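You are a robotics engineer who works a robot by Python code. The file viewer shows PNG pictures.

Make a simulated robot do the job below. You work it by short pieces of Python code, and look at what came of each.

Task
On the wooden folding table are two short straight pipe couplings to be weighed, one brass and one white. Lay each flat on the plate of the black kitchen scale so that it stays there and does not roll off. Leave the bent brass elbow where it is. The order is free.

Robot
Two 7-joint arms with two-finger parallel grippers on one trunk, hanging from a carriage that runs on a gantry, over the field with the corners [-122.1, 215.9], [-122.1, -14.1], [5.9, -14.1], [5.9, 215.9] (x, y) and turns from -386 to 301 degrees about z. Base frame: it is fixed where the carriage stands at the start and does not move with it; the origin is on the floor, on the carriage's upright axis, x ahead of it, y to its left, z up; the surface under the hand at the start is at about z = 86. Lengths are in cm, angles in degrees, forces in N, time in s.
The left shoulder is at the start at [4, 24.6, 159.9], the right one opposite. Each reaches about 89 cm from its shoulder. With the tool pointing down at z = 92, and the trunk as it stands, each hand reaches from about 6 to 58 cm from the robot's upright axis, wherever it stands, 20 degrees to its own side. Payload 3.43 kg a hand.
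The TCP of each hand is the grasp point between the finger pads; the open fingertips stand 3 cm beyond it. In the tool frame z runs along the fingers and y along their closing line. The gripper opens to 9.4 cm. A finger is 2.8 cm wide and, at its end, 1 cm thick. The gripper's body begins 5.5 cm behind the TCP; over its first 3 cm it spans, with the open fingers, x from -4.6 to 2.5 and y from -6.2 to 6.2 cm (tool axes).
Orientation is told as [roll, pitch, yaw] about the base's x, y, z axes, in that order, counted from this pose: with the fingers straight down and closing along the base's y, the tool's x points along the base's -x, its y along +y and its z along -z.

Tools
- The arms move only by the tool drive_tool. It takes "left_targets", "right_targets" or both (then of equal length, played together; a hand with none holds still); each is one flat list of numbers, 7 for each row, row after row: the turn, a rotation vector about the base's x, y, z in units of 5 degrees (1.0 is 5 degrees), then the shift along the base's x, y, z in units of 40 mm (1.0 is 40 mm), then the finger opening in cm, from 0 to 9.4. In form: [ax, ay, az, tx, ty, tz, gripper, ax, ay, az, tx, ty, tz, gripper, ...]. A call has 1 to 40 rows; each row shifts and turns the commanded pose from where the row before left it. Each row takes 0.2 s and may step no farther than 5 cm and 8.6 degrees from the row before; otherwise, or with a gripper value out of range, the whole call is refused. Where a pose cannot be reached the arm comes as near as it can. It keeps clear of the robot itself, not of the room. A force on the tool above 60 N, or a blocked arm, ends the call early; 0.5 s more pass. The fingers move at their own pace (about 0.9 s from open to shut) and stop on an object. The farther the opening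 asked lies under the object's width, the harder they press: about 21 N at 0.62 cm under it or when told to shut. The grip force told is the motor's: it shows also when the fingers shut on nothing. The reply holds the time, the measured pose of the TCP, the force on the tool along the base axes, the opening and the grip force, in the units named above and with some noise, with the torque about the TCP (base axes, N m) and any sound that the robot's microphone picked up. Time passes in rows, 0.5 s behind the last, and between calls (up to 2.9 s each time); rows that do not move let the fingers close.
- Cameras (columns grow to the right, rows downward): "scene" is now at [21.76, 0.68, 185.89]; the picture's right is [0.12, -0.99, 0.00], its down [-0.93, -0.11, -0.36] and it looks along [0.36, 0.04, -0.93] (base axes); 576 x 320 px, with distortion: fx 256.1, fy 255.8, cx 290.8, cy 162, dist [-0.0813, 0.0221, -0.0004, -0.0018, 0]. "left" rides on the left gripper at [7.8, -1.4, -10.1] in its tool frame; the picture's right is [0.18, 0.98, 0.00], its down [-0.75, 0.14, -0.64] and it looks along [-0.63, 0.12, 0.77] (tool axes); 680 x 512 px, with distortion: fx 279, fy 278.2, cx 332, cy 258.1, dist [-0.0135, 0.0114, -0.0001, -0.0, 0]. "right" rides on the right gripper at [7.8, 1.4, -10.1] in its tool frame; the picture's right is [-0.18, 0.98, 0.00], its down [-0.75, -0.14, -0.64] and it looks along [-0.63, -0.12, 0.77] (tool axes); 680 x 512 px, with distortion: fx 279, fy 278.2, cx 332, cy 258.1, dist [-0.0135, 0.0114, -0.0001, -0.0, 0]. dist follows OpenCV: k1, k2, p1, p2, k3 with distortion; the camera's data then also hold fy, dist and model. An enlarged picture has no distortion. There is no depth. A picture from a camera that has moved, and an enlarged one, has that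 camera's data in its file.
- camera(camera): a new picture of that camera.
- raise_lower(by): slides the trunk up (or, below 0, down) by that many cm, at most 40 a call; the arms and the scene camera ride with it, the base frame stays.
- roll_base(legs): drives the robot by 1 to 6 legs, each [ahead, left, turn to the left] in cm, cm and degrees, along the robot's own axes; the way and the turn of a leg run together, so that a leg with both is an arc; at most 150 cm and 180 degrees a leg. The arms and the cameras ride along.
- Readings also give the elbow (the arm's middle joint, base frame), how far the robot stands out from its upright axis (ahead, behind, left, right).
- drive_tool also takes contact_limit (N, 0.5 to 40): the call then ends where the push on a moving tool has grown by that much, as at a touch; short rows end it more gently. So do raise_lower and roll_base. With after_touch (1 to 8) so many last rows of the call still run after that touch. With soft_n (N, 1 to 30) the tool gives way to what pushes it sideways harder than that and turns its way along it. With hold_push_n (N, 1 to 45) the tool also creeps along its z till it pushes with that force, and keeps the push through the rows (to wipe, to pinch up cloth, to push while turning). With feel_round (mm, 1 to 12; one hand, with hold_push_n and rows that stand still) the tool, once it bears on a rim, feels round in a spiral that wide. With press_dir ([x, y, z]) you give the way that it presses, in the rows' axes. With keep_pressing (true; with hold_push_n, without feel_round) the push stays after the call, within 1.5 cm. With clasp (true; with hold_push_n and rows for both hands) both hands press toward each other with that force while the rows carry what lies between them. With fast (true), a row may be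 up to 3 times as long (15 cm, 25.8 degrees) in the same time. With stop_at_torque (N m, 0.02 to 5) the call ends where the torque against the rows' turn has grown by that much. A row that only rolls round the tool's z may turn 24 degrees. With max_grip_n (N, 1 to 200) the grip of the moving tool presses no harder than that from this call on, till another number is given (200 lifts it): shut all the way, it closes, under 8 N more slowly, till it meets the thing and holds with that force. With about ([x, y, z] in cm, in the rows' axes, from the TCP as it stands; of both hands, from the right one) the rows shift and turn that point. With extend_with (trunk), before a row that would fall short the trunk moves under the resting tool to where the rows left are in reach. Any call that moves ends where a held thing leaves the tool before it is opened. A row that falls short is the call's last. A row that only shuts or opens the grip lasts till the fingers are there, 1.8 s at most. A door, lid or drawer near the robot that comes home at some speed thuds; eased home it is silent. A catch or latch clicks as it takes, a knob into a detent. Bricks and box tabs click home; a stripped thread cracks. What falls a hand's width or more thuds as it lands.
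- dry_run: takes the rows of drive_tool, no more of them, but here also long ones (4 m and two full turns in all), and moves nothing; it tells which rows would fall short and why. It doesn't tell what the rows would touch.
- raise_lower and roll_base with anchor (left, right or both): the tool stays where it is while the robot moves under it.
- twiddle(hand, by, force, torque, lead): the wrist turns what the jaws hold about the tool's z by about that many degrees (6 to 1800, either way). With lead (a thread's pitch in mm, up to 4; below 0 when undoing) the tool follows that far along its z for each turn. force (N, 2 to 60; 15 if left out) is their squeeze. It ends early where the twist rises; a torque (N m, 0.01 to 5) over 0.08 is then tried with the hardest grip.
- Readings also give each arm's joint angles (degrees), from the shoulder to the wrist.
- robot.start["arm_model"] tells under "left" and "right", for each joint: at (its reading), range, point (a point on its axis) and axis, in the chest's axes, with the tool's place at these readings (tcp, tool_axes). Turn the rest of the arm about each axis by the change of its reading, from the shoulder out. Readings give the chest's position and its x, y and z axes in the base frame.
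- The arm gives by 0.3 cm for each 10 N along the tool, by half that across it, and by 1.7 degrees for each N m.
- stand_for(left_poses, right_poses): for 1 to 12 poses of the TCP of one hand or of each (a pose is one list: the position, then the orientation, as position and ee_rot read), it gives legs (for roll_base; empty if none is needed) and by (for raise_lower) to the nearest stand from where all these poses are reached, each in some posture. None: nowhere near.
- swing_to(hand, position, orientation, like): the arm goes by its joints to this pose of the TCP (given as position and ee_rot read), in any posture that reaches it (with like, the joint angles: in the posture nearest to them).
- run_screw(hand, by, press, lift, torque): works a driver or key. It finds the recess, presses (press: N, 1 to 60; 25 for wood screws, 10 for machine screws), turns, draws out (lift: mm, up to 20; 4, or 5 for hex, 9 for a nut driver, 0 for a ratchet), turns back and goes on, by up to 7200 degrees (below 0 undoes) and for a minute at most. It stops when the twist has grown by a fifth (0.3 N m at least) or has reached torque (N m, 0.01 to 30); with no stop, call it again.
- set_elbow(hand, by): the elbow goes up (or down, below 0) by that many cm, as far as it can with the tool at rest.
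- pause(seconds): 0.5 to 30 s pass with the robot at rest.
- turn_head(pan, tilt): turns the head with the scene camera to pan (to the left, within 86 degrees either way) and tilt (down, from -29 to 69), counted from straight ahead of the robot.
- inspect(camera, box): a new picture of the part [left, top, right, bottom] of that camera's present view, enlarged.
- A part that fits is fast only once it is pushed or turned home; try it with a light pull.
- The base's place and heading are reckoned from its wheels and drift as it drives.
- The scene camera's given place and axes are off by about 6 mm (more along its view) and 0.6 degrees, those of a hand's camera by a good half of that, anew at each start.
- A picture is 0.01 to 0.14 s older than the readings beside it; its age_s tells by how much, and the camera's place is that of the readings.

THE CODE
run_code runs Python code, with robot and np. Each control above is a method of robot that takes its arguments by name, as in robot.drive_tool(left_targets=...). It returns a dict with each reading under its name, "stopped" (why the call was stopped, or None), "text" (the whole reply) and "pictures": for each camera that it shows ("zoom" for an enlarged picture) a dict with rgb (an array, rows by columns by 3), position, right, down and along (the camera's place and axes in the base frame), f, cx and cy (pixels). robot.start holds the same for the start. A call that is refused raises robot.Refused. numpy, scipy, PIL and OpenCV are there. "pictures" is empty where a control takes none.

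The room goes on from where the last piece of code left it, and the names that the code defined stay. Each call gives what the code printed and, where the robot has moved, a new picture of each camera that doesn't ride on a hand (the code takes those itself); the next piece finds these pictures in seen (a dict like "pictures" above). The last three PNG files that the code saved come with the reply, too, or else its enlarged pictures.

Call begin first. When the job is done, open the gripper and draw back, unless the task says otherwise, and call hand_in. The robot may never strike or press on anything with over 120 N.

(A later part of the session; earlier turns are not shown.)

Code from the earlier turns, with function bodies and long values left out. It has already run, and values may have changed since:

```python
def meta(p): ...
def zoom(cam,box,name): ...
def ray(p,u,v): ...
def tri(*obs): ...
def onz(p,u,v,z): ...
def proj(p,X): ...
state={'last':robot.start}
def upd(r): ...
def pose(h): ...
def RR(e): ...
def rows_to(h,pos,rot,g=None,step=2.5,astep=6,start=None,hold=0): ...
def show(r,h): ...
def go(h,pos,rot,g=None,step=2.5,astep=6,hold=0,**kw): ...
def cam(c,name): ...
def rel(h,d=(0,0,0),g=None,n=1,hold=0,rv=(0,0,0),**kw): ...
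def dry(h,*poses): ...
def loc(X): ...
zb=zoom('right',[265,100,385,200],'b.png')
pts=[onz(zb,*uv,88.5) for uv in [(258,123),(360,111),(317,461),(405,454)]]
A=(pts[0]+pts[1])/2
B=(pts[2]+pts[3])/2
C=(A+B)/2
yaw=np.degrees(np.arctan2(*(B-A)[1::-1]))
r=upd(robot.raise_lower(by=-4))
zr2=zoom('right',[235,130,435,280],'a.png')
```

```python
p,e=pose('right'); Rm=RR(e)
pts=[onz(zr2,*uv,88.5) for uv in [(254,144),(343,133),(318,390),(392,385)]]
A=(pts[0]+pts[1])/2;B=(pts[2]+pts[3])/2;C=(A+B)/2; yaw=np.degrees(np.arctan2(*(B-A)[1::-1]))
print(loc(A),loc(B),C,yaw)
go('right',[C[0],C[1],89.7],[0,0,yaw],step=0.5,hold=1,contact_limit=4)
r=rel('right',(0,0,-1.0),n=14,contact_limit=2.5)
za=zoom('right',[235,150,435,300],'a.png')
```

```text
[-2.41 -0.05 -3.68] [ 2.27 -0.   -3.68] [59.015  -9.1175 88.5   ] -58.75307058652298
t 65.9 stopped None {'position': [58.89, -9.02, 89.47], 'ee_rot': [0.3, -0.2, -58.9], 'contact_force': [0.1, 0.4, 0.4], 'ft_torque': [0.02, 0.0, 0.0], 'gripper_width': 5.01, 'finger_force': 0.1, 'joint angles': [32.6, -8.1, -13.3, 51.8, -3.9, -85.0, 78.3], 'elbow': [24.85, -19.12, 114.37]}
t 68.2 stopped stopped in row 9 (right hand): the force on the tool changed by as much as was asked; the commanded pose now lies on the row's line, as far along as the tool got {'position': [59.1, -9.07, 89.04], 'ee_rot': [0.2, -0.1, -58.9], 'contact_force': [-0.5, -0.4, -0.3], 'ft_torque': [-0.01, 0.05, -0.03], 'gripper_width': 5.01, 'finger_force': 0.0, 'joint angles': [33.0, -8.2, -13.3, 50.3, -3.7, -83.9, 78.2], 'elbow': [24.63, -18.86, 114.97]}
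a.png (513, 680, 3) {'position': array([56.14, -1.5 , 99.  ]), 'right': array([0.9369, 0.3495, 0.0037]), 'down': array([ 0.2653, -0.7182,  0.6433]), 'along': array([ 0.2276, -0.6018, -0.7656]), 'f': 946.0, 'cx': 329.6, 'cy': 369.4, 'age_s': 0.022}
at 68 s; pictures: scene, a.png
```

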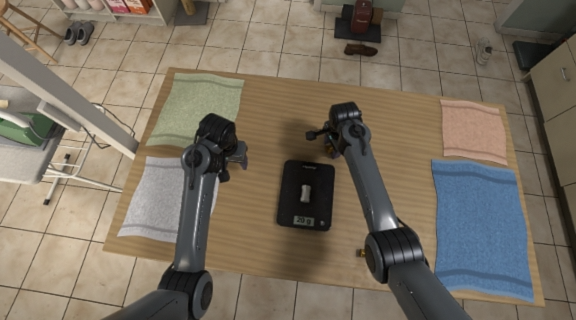

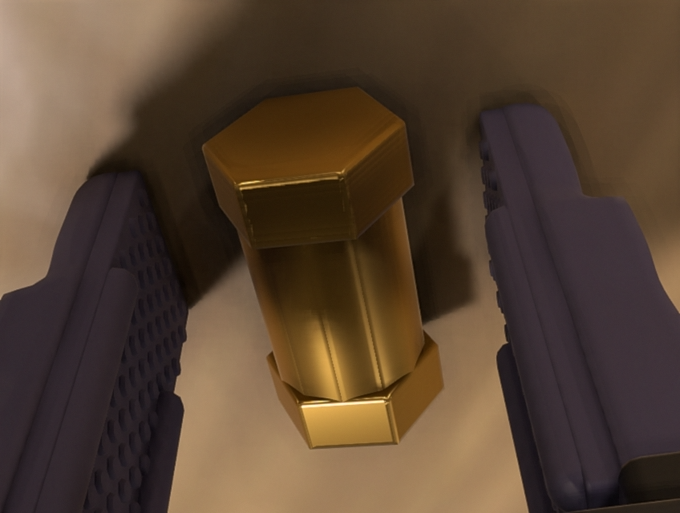

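```python
rel('right',(0,0,0.15),hold=1)
rel('right',g=3.2,hold=1)
rel('right',g=0,hold=3,max_grip_n=12)
rel('right',g=0,hold=3,max_grip_n=200)
za=zoom('right',[235,150,435,300],'a.png')
rel('right',(0,0,1.0),n=3,hold=1)
r=upd(robot.pause(seconds=4)); show(r,'right')
zb=zoom('right',[235,150,435,300],'b.png')
```

```text
t 68.7 stopped None {'position': [59.14, -9.08, 89.17], 'ee_rot': [0.3, -0.2, -58.9], 'contact_force': [-0.1, -0.3, -0.7], 'ft_torque': [0.01, 0.01, 0.01], 'gripper_width': 5.01, 'finger_force': 0.0, 'joint angles': [32.9, -8.2, -13.3, 50.6, -3.7, -84.1, 78.2], 'elbow': [24.67, -19.15, 114.75]}
t 69.7 stopped None {'position': [59.13, -9.08, 89.16], 'ee_rot': [0.3, -0.2, -58.9], 'contact_force': [1.2, -1.5, 1.1], 'mean force': [0.07, -0.03, -0.03], 'ft_torque': [0.03, 0.01, 0.0], 'gripper_width': 3.21, 'finger_force': 0.1, 'joint angles': [32.9, -8.2, -13.3, 50.6, -3.7, -84.1, 78.2], 'elbow': [24.67, -19.15, 114.75]}
t 71.3 stopped None {'position': [59.13, -9.08, 89.16], 'ee_rot': [0.3, -0.2, -58.9], 'contact_force': [-0.2, 0.7, 0.3], 'mean force': [0.14, -0.04, 0.1], 'ft_torque': [-0.01, 0.01, 0.0], 'gripper_width': 2.65, 'finger_force': 12.2, 'joint angles': [32.9, -8.2, -13.3, 50.6, -3.7, -84.1, 78.2], 'elbow': [24.67, -19.15, 114.75]}
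t 72.2 stopped None {'position': [59.13, -9.08, 89.16], 'ee_rot': [0.3, -0.2, -58.9], 'contact_force': [0.0, -0.4, -0.2], 'mean force': [-0.07, 0.03, -0.21], 'ft_torque': [0.0, -0.01, 0.02], 'gripper_width': 2.62, 'finger_force': 20.9, 'joint angles': [32.9, -8.2, -13.3, 50.6, -3.7, -84.1, 78.2], 'elbow': [24.67, -19.15, 114.75]}
a.png (513, 680, 3) {'position': array([56.31, -1.49, 98.98]), 'right': array([0.9366, 0.3503, 0.005 ]), 'down': array([ 0.2649, -0.7176,  0.6441]), 'along': array([ 0.2292, -0.6021, -0.7649]), 'f': 946.0, 'cx': 329.6, 'cy': 369.4, 'age_s': 0.05}
t 73.3 stopped None {'position': [58.99, -9.1, 90.18], 'ee_rot': [0.3, -0.2, -58.9], 'contact_force': [0.3, -0.1, -0.2], 'ft_torque': [0.0, 0.01, -0.01], 'gripper_width': 2.62, 'finger_force': 20.8, 'joint angles': [32.3, -8.2, -13.2, 53.2, -3.7, -86.1, 78.1], 'elbow': [24.51, -19.0, 114.55]}
t 77.3 stopped None {'position': [58.98, -9.1, 90.17], 'ee_rot': [0.3, -0.2, -58.9], 'contact_force': [-0.2, 0.9, -0.6], 'mean force': [-0.03, 0.06, -0.52], 'ft_torque': [0.01, 0.01, 0.02], 'gripper_width': 2.62, 'finger_force': 20.7, 'joint angles': [32.3, -8.2, -13.2, 53.2, -3.7, -86.1, 78.1], 'elbow': [24.51, -19.0, 114.55]}
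b.png (513, 680, 3) {'position': array([ 56.16,  -1.61, 100.04]), 'right': array([0.9367, 0.3501, 0.0063]), 'down': array([ 0.264 , -0.7179,  0.6442]), 'along': array([ 0.2301, -0.6017, -0.7649]), 'f': 946.0, 'cx': 329.6, 'cy': 369.4, 'age_s': 0.027}
at 77 s; pictures: scene, a.png, b.png
```

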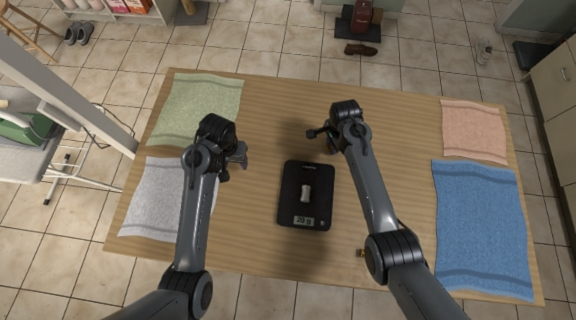

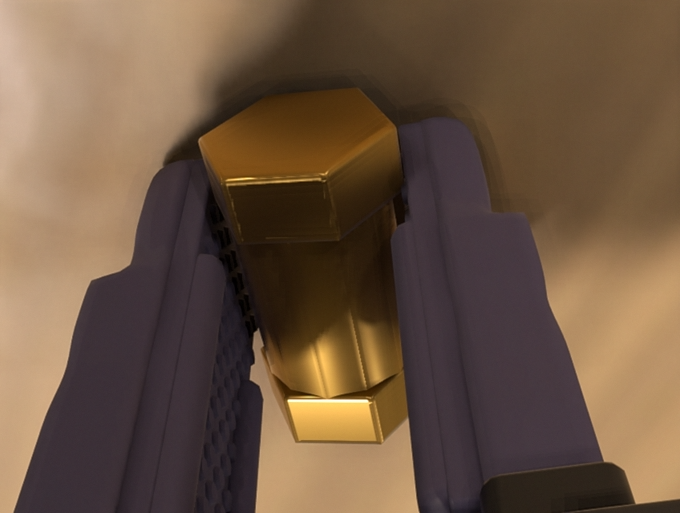

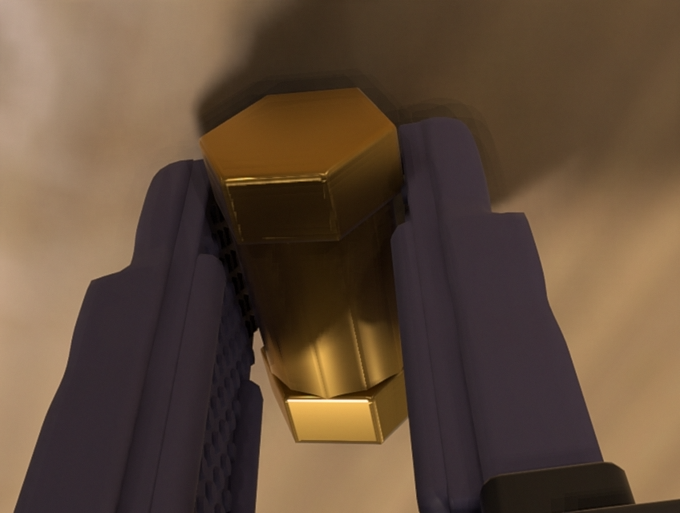

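```python
if dry('right',([58.5,-1.7,90.5],[0,0,0]),([58.5,-1.7,92.2],[0,0,0]),([47.9,-1.7,92.2],[0,0,0]),([47.9,-1.7,91],[0,0,0])):
    r=go('right',[58.5,-1.7,90.5],[0,0,0],step=0.5,astep=2.0,hold=2)
    za=zoom('right',[235,150,435,300],'a.png')
    r4=cam('right','b.png')
```

```text
every row is in reach
t 83.7 stopped None {'position': [58.28, -1.46, 90.44], 'ee_rot': [-0.4, 0.1, 0.0], 'contact_force': [0.8, 0.5, 0.3], 'mean force': [0.01, 0.55, -0.47], 'ft_torque': [0.0, 0.03, -0.02], 'gripper_width': 2.62, 'finger_force': 20.7, 'joint angles': [39.7, -11.2, -19.4, 41.2, -25.8, -81.5, 47.5], 'elbow': [27.13, -16.89, 117.49]}
a.png (513, 680, 3) {'position': array([5.0760e+01, 2.0000e-02, 1.0045e+02]), 'right': array([ 0.184 ,  0.9829, -0.0083]), 'down': array([ 0.7552, -0.136 ,  0.6412]), 'along': array([ 0.6291, -0.1242, -0.7672]), 'f': 946.0, 'cx': 329.6, 'cy': 369.4, 'age_s': 0.035}
at 84 s; pictures: scene, a.png, b.png
```

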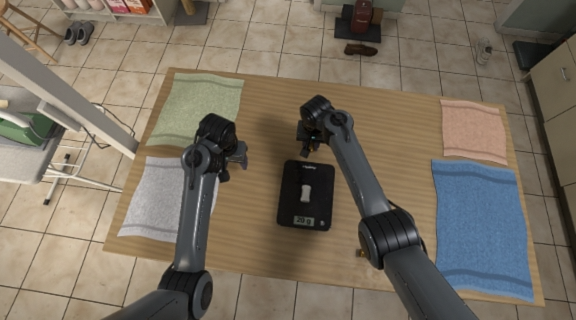

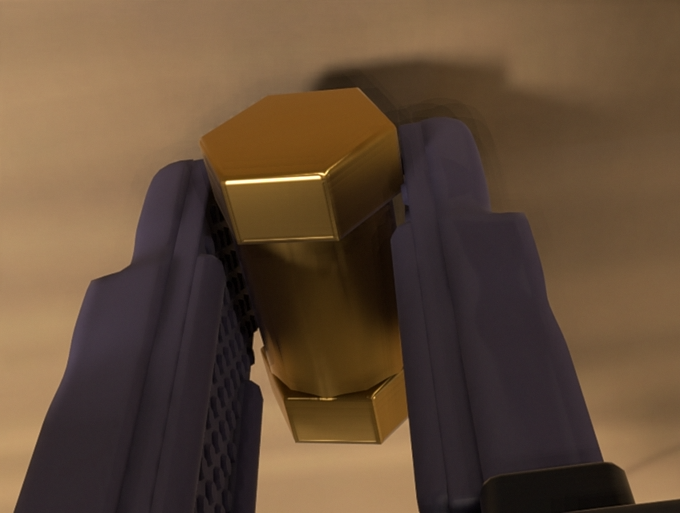

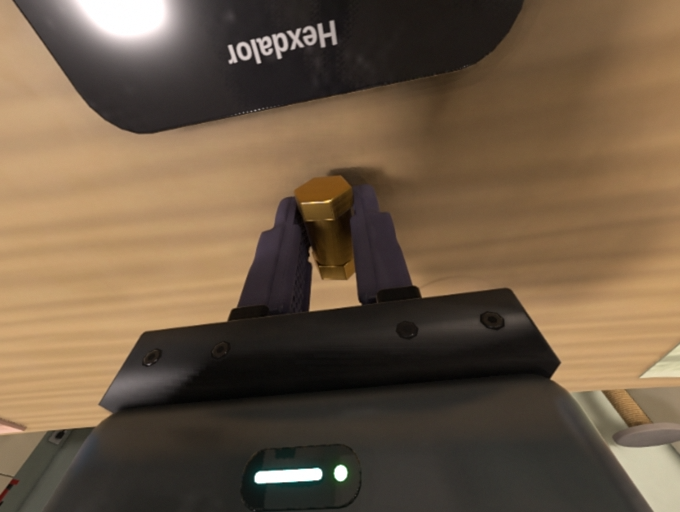

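```python
r=go('right',[58.3,-1.6,92.2],[0,0,0],step=0.4,hold=1)
if r['stopped'] is None and r['right_position'][2]>91.8:
    r=go('right',[47.6,-1.7,92.1],[0,0,0],step=0.45,hold=2,contact_limit=4)
r5=cam('right','a.png')
za=zoom('right',[235,150,435,300],'b.png')
```

```text
t 85.0 stopped None {'position': [58.46, -1.78, 92.09], 'ee_rot': [0.1, 0.0, -0.1], 'contact_force': [0.1, -0.3, 0.3], 'ft_torque': [0.02, 0.04, -0.03], 'gripper_width': 2.62, 'finger_force': 20.5, 'joint angles': [38.7, -11.3, -17.2, 45.4, -27.5, -84.9, 47.8], 'elbow': [27.28, -17.19, 117.21]}
t 91.0 stopped None {'position': [47.64, -1.63, 92.26], 'ee_rot': [0.1, 0.0, -0.1], 'contact_force': [-0.7, -0.3, -1.4], 'mean force': [0.1, -0.16, -0.91], 'ft_torque': [0.0, 0.0, 0.01], 'gripper_width': 2.62, 'finger_force': 20.9, 'joint angles': [15.6, -9.0, -22.1, 79.3, -16.5, -97.5, 40.1], 'elbow': [15.83, -18.06, 110.09]}
b.png (513, 680, 3) {'position': array([ 4.0050e+01, -6.0000e-02,  1.0236e+02]), 'right': array([1.838e-01, 9.830e-01, 1.000e-04]), 'down': array([ 0.7571, -0.1416,  0.6378]), 'along': array([ 0.6269, -0.1172, -0.7703]), 'f': 946.0, 'cx': 329.6, 'cy': 369.4, 'age_s': 0.033}
at 91 s; pictures: scene, a.png, b.png
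```

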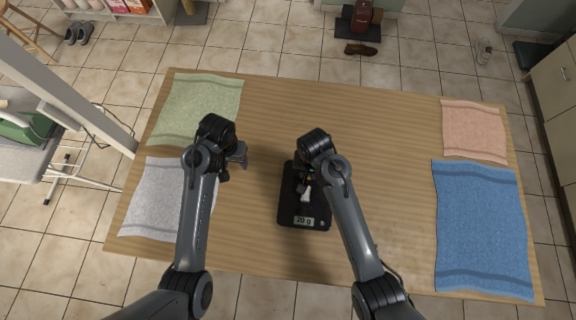

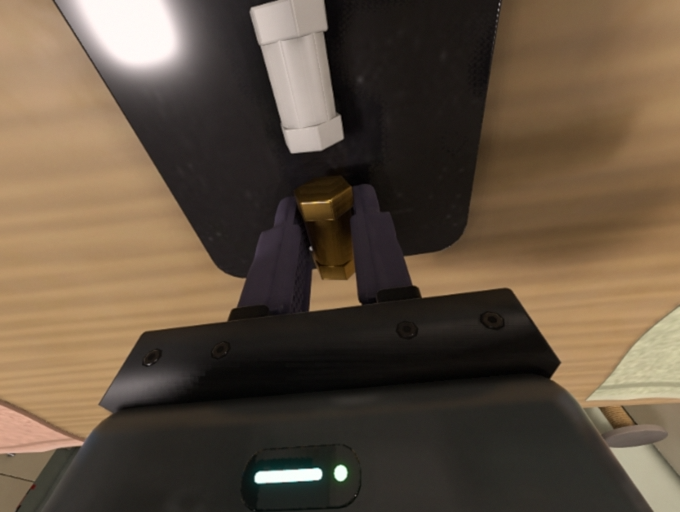

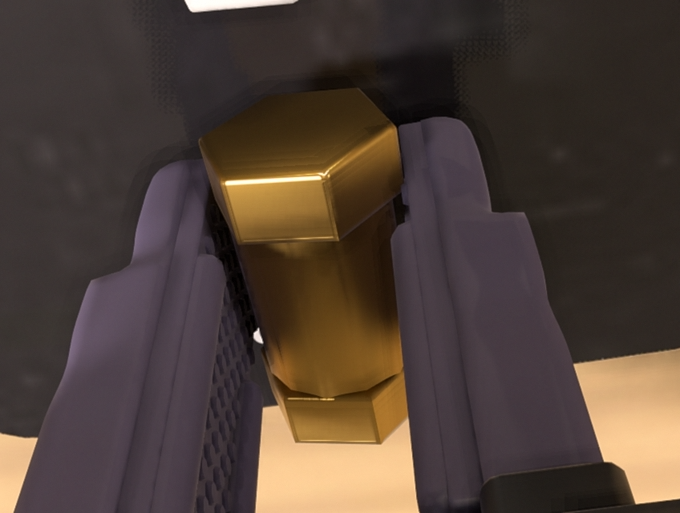

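```python
rel('right',(-0.1,0,-0.8),n=4,hold=1,contact_limit=2.5)
r=rel('right',(0,0,-0.8),n=18,contact_limit=1.8)
r=upd(robot.pause(seconds=1)); show(r,'right')
zs=zoom('scene',[265,160,345,240],'a.png')
za=zoom('right',[235,150,435,300],'b.png')
```

```text
t 92.2 stopped None {'position': [47.51, -1.72, 91.32], 'ee_rot': [0.1, 0.0, -0.1], 'contact_force': [0.1, 0.4, -0.5], 'ft_torque': [0.03, -0.02, -0.03], 'gripper_width': 2.62, 'finger_force': 20.5, 'joint angles': [15.4, -8.7, -22.5, 78.5, -16.3, -96.3, 40.3], 'elbow': [15.78, -18.27, 109.86]}
t 95.5 stopped stopped in row 14 (right hand): the force on the tool changed by as much as was asked; the commanded pose now lies on the row's line, as far along as the tool got {'position': [47.52, -1.77, 91.0], 'ee_rot': [0.1, 0.0, -0.1], 'contact_force': [-1.0, 0.0, 0.3], 'ft_torque': [0.02, -0.02, -0.04], 'gripper_width': 2.62, 'finger_force': 20.6, 'joint angles': [15.4, -8.5, -22.7, 77.7, -16.2, -95.5, 40.3], 'elbow': [15.62, -18.3, 109.72]}
t 96.5 stopped None {'position': [47.52, -1.77, 91.0], 'ee_rot': [0.1, 0.0, -0.1], 'contact_force': [0.6, -0.1, 0.1], 'mean force': [-0.18, 0.15, -0.12], 'ft_torque': [0.02, -0.02, 0.01], 'gripper_width': 2.62, 'finger_force': 20.2, 'joint angles': [15.4, -8.5, -22.7, 77.7, -16.2, -95.5, 40.3], 'elbow': [15.62, -18.3, 109.72]}
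a.png (320, 576, 3) {'position': array([ 21.76,   0.68, 167.05]), 'right': array([ 0.1159, -0.9933,  0.    ]), 'down': array([-0.9258, -0.108 , -0.3624]), 'along': array([ 0.3599,  0.042 , -0.932 ]), 'f': 1011.1, 'cx': 230.6, 'cy': 7.9, 'age_s': 0.044}
b.png (513, 680, 3) {'position': array([ 39.79,  -0.17, 100.95]), 'right': array([0.1852, 0.9827, 0.0018]), 'down': array([ 0.7554, -0.1436,  0.6394]), 'along': array([ 0.6286, -0.1171, -0.7689]), 'f': 946.0, 'cx': 329.6, 'cy': 369.4, 'age_s': 0.049}
at 97 s; pictures: scene, a.png, b.png
```

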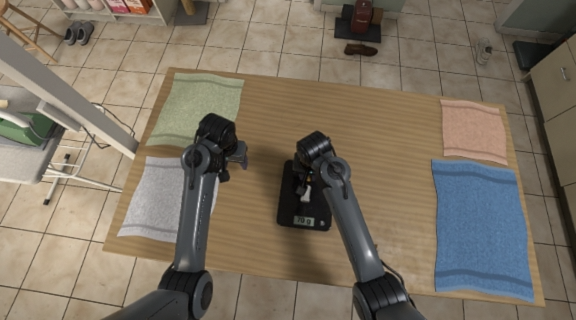

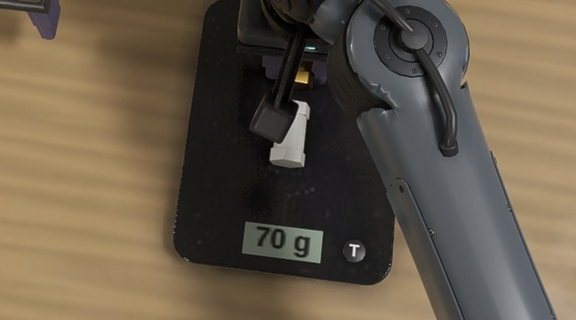

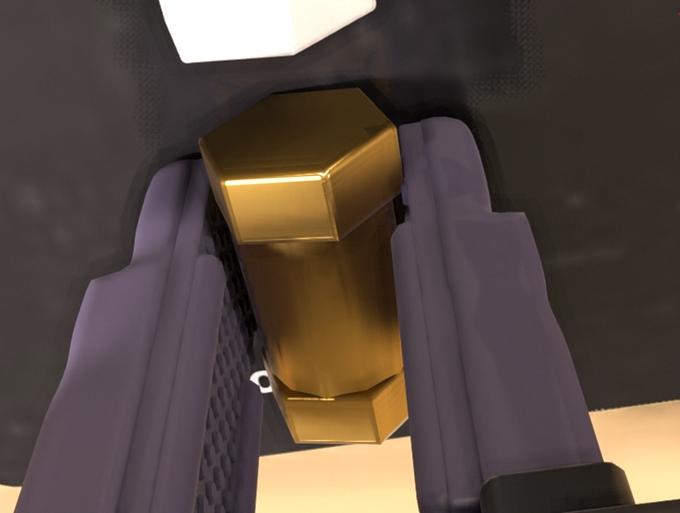

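```python
rel('right',g=0,hold=3,max_grip_n=6)
rel('right',g=3.1,hold=4)
za=zoom('right',[235,150,435,300],'a.png')
r=upd(robot.pause(seconds=3)); show(r,'right')
zb=zoom('right',[235,150,435,300],'b.png')
zs=zoom('scene',[265,160,345,240],'c.png')
```

```text
t 97.4 stopped None {'position': [47.53, -1.82, 90.99], 'ee_rot': [0.1, 0.0, -0.1], 'contact_force': [0.1, -0.2, 1.1], 'mean force': [-0.23, -0.05, -0.11], 'ft_torque': [0.0, -0.05, -0.02], 'gripper_width': 2.66, 'finger_force': 7.6, 'joint angles': [15.4, -8.5, -22.7, 77.8, -16.2, -95.5, 40.3], 'elbow': [15.62, -18.3, 109.72]}
t 99.0 stopped None {'position': [47.53, -1.81, 90.99], 'ee_rot': [0.1, 0.0, -0.1], 'contact_force': [0.1, 0.1, -0.5], 'mean force': [0.17, -0.09, 0.17], 'ft_torque': [0.0, -0.04, 0.0], 'gripper_width': 3.05, 'finger_force': 0.1, 'joint angles': [15.4, -8.5, -22.7, 77.8, -16.2, -95.5, 40.3], 'elbow': [15.62, -18.3, 109.72]}
a.png (513, 680, 3) {'position': array([ 39.79,  -0.21, 100.95]), 'right': array([0.1852, 0.9827, 0.0017]), 'down': array([ 0.7551, -0.1435,  0.6397]), 'along': array([ 0.6289, -0.1172, -0.7686]), 'f': 946.0, 'cx': 329.6, 'cy': 369.4, 'age_s': 0.049}
t 102.0 stopped None {'position': [47.53, -1.82, 90.99], 'ee_rot': [0.1, 0.0, -0.1], 'contact_force': [0.1, -0.2, -0.5], 'mean force': [0.03, 0.19, -0.1], 'ft_torque': [0.01, 0.03, 0.0], 'gripper_width': 3.05, 'finger_force': 0.1, 'joint angles': [15.4, -8.5, -22.7, 77.8, -16.2, -95.5, 40.3], 'elbow': [15.62, -18.3, 109.72]}
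b.png (513, 680, 3) {'position': array([ 39.79,  -0.21, 100.94]), 'right': array([0.1852, 0.9827, 0.0017]), 'down': array([ 0.7551, -0.1435,  0.6397]), 'along': array([ 0.6289, -0.1172, -0.7686]), 'f': 946.0, 'cx': 329.6, 'cy': 369.4, 'age_s': 0.046}
c.png (320, 576, 3) {'position': array([ 21.76,   0.68, 167.05]), 'right': array([ 0.1159, -0.9933,  0.    ]), 'down': array([-0.9258, -0.108 , -0.3624]), 'along': array([ 0.3599,  0.042 , -0.932 ]), 'f': 1011.1, 'cx': 230.6, 'cy': 7.9, 'age_s': 0.041}
at 102 s; pictures: scene, a.png, b.png, c.png
```

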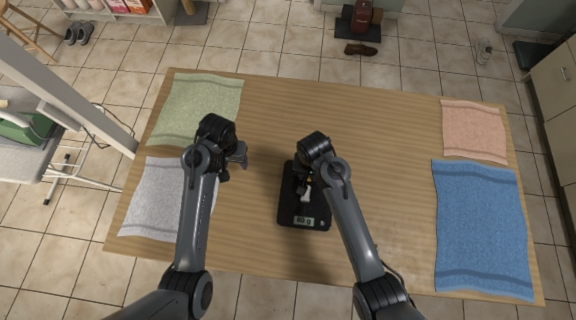

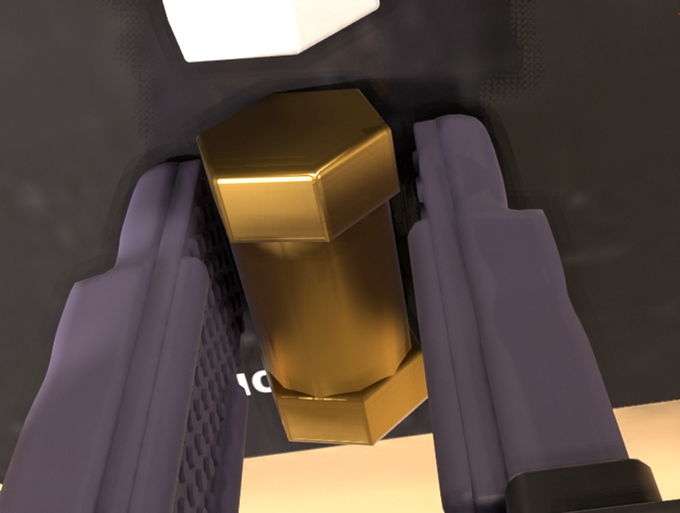

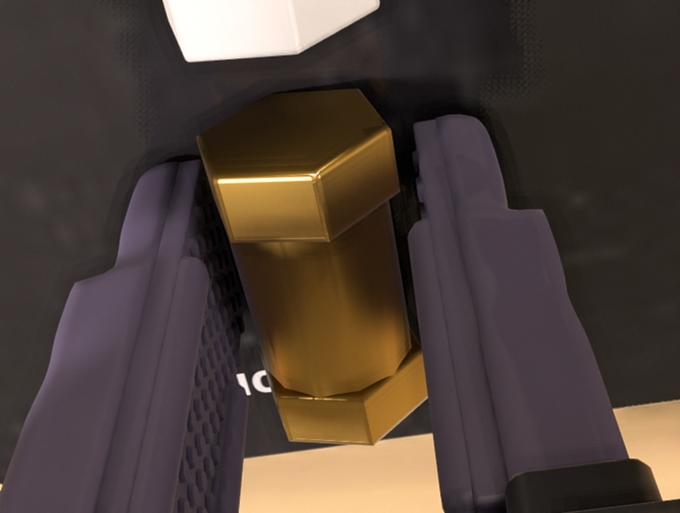

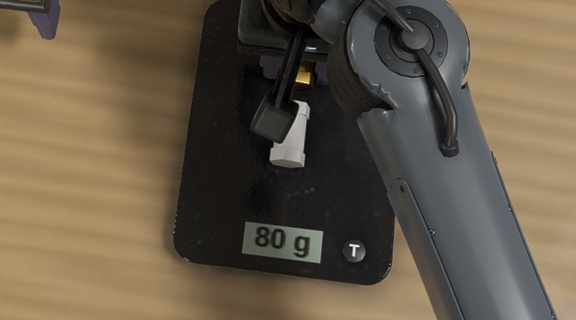

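```python
rel('right',g=3.7,hold=4)
r=upd(robot.pause(seconds=2))
za=zoom('right',[235,150,435,300],'a.png')
rel('right',g=5.2,hold=4)
r=upd(robot.pause(seconds=3))
zb=zoom('right',[235,150,435,300],'b.png')
```

```text
t 103.6 stopped None {'position': [47.53, -1.82, 90.99], 'ee_rot': [0.1, 0.0, -0.1], 'contact_force': [-0.4, -0.3, -0.4], 'mean force': [-0.24, -0.03, -0.17], 'ft_torque': [-0.01, -0.01, 0.03], 'gripper_width': 3.67, 'finger_force': 0.1, 'joint angles': [15.4, -8.5, -22.7, 77.8, -16.2, -95.5, 40.3], 'elbow': [15.62, -18.3, 109.72]}
a.png (513, 680, 3) {'position': array([ 39.79,  -0.21, 100.94]), 'right': array([0.1852, 0.9827, 0.0017]), 'down': array([ 0.7551, -0.1435,  0.6396]), 'along': array([ 0.6288, -0.1172, -0.7687]), 'f': 946.0, 'cx': 329.6, 'cy': 369.4, 'age_s': 0.041}
t 107.2 stopped None {'position': [47.53, -1.82, 90.99], 'ee_rot': [0.1, 0.0, -0.1], 'contact_force': [-0.8, -0.2, -1.0], 'mean force': [0.11, 0.15, 0.05], 'ft_torque': [0.01, 0.03, 0.01], 'gripper_width': 5.16, 'finger_force': 0.1, 'joint angles': [15.4, -8.5, -22.7, 77.8, -16.2, -95.5, 40.3], 'elbow': [15.62, -18.3, 109.72]}
b.png (513, 680, 3) {'position': array([ 39.79,  -0.21, 100.94]), 'right': array([0.1852, 0.9827, 0.0017]), 'down': array([ 0.7551, -0.1435,  0.6396]), 'along': array([ 0.6288, -0.1172, -0.7686]), 'f': 946.0, 'cx': 329.6, 'cy': 369.4, 'age_s': 0.035}
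at 110 s; pictures: scene, a.png, b.png
```

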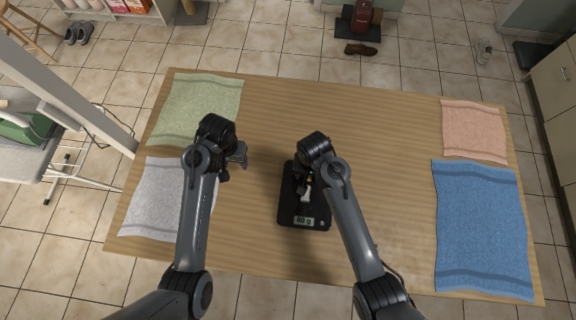

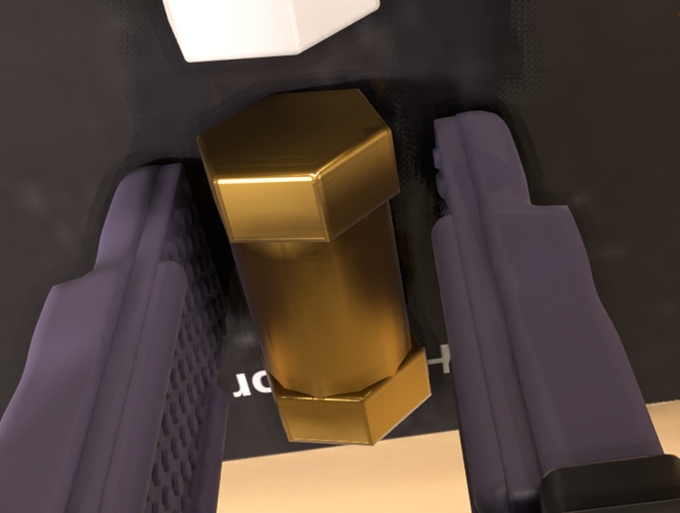

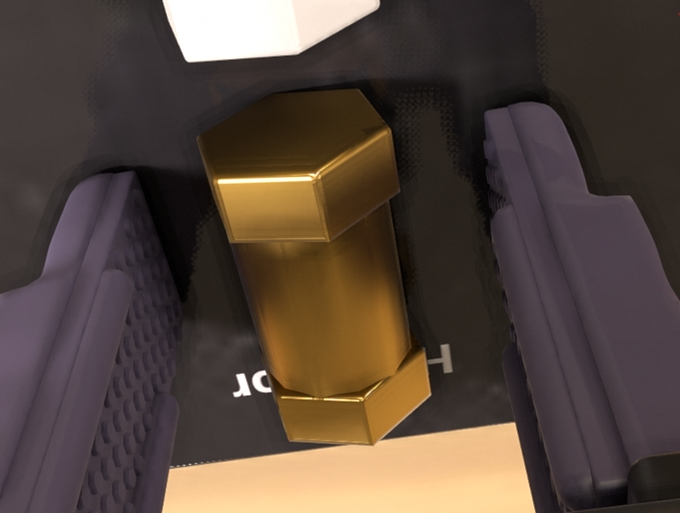

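```python
r=rel('right',(0,0,3.5),n=7,hold=1)
if r['stopped'] is None and r['right_position'][2]>94:
    r=upd(robot.raise_lower(by=17)); show(r,'right')
    if dry('right',([47,-18,110],[0,0,0])):
        go('right',[47,-18,110],[0,0,0],g=9.4,hold=2)
    rel('left',g=9.4,hold=2)
s1=zoom('scene',[265,160,345,240],'a.png')
r=upd(robot.pause(seconds=15))
s2=zoom('scene',[265,160,345,240],'b.png')
s3=zoom('scene',[240,130,390,280],'c.png')
print('elbow now',onz(s3,369,260,86.5))
```

```text
t 112.0 stopped None {'position': [47.5, -1.74, 94.46], 'ee_rot': [0.1, 0.0, 0.0], 'contact_force': [0.1, 0.5, 0.5], 'ft_torque': [0.01, 0.01, 0.02], 'gripper_width': 5.16, 'finger_force': 0.0, 'joint angles': [15.2, -9.8, -21.5, 82.9, -16.3, -101.1, 39.4], 'elbow': [15.31, -17.66, 109.8]}
t 114.7 stopped None {'position': [47.66, -1.67, 111.4], 'ee_rot': [0.1, 0.0, -0.1], 'contact_force': [0.5, -0.2, -0.3], 'ft_torque': [-0.03, -0.01, 0.02], 'gripper_width': 5.16, 'finger_force': 0.1, 'joint angles': [15.2, -9.7, -21.8, 83.0, -15.6, -101.2, 38.9], 'elbow': [15.5, -17.49, 126.52]}
every row is in reach
t 116.8 stopped None {'position': [46.83, -17.95, 109.97], 'ee_rot': [0.1, 0.0, 0.0], 'contact_force': [0.2, -0.2, -0.3], 'mean force': [-0.04, -0.32, 0.05], 'ft_torque': [0.04, 0.0, 0.03], 'gripper_width': 9.41, 'finger_force': 0.1, 'joint angles': [7.3, -4.5, -1.8, 93.7, -20.1, -102.0, 22.1], 'elbow': [11.41, -21.99, 124.57]}
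t 118.1 stopped None {'position': [47.27, 21.0, 112.03], 'ee_rot': [-0.2, 0.2, -0.1], 'contact_force': [-0.2, -0.1, -0.2], 'mean force': [0.09, 0.07, 0.25], 'ft_torque': [-0.01, 0.02, 0.01], 'gripper_width': 9.39, 'finger_force': 0.1, 'joint angles': [8.4, -5.6, 4.0, 96.0, -22.8, -105.5, 18.8], 'elbow': [12.03, 21.41, 125.35]}
a.png (320, 576, 3) {'position': array([ 21.76,   0.68, 183.95]), 'right': array([ 0.1159, -0.9933,  0.    ]), 'down': array([-0.9258, -0.108 , -0.3624]), 'along': array([ 0.3599,  0.042 , -0.932 ]), 'f': 1011.1, 'cx': 230.6, 'cy': 7.9, 'age_s': 0.041}
b.png (320, 576, 3) {'position': array([ 21.76,   0.68, 183.95]), 'right': array([ 0.1159, -0.9933,  0.    ]), 'down': array([-0.9258, -0.108 , -0.3624]), 'along': array([ 0.3599,  0.042 , -0.932 ]), 'f': 1011.1, 'cx': 230.6, 'cy': 7.9, 'age_s': 0.022}
c.png (320, 576, 3) {'position': array([ 21.76,   0.68, 183.95]), 'right': array([ 0.1159, -0.9933,  0.    ]), 'down': array([-0.9258, -0.108 , -0.3624]), 'along': array([ 0.3599,  0.042 , -0.932 ]), 'f': 531.1, 'cx': 235.3, 'cy': 67.3, 'age_s': 0.022}
elbow now [ 26.63 -21.98  86.5 ]
at 133 s; pictures: scene, a.png, b.png, c.png
```

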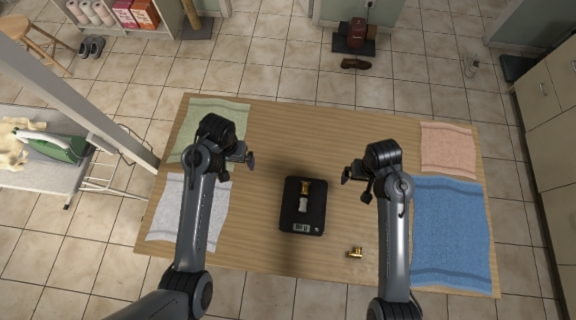

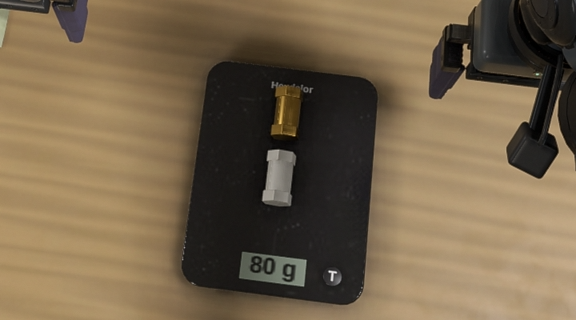

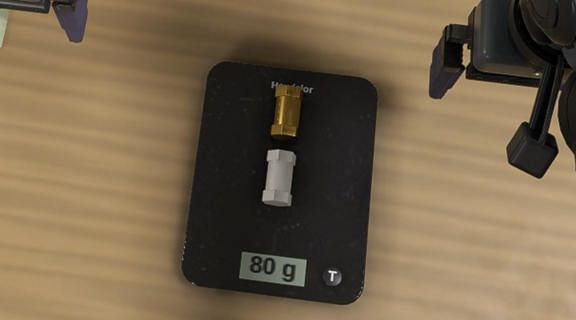

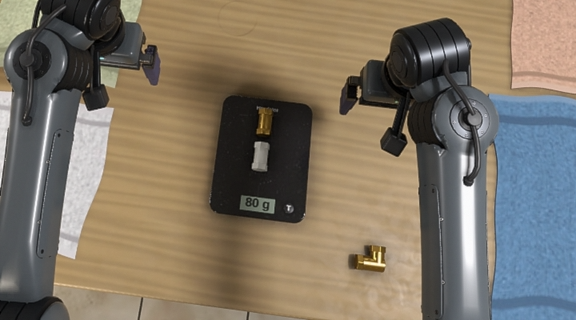

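Request:
hand_in()

```text
Handed in.
```

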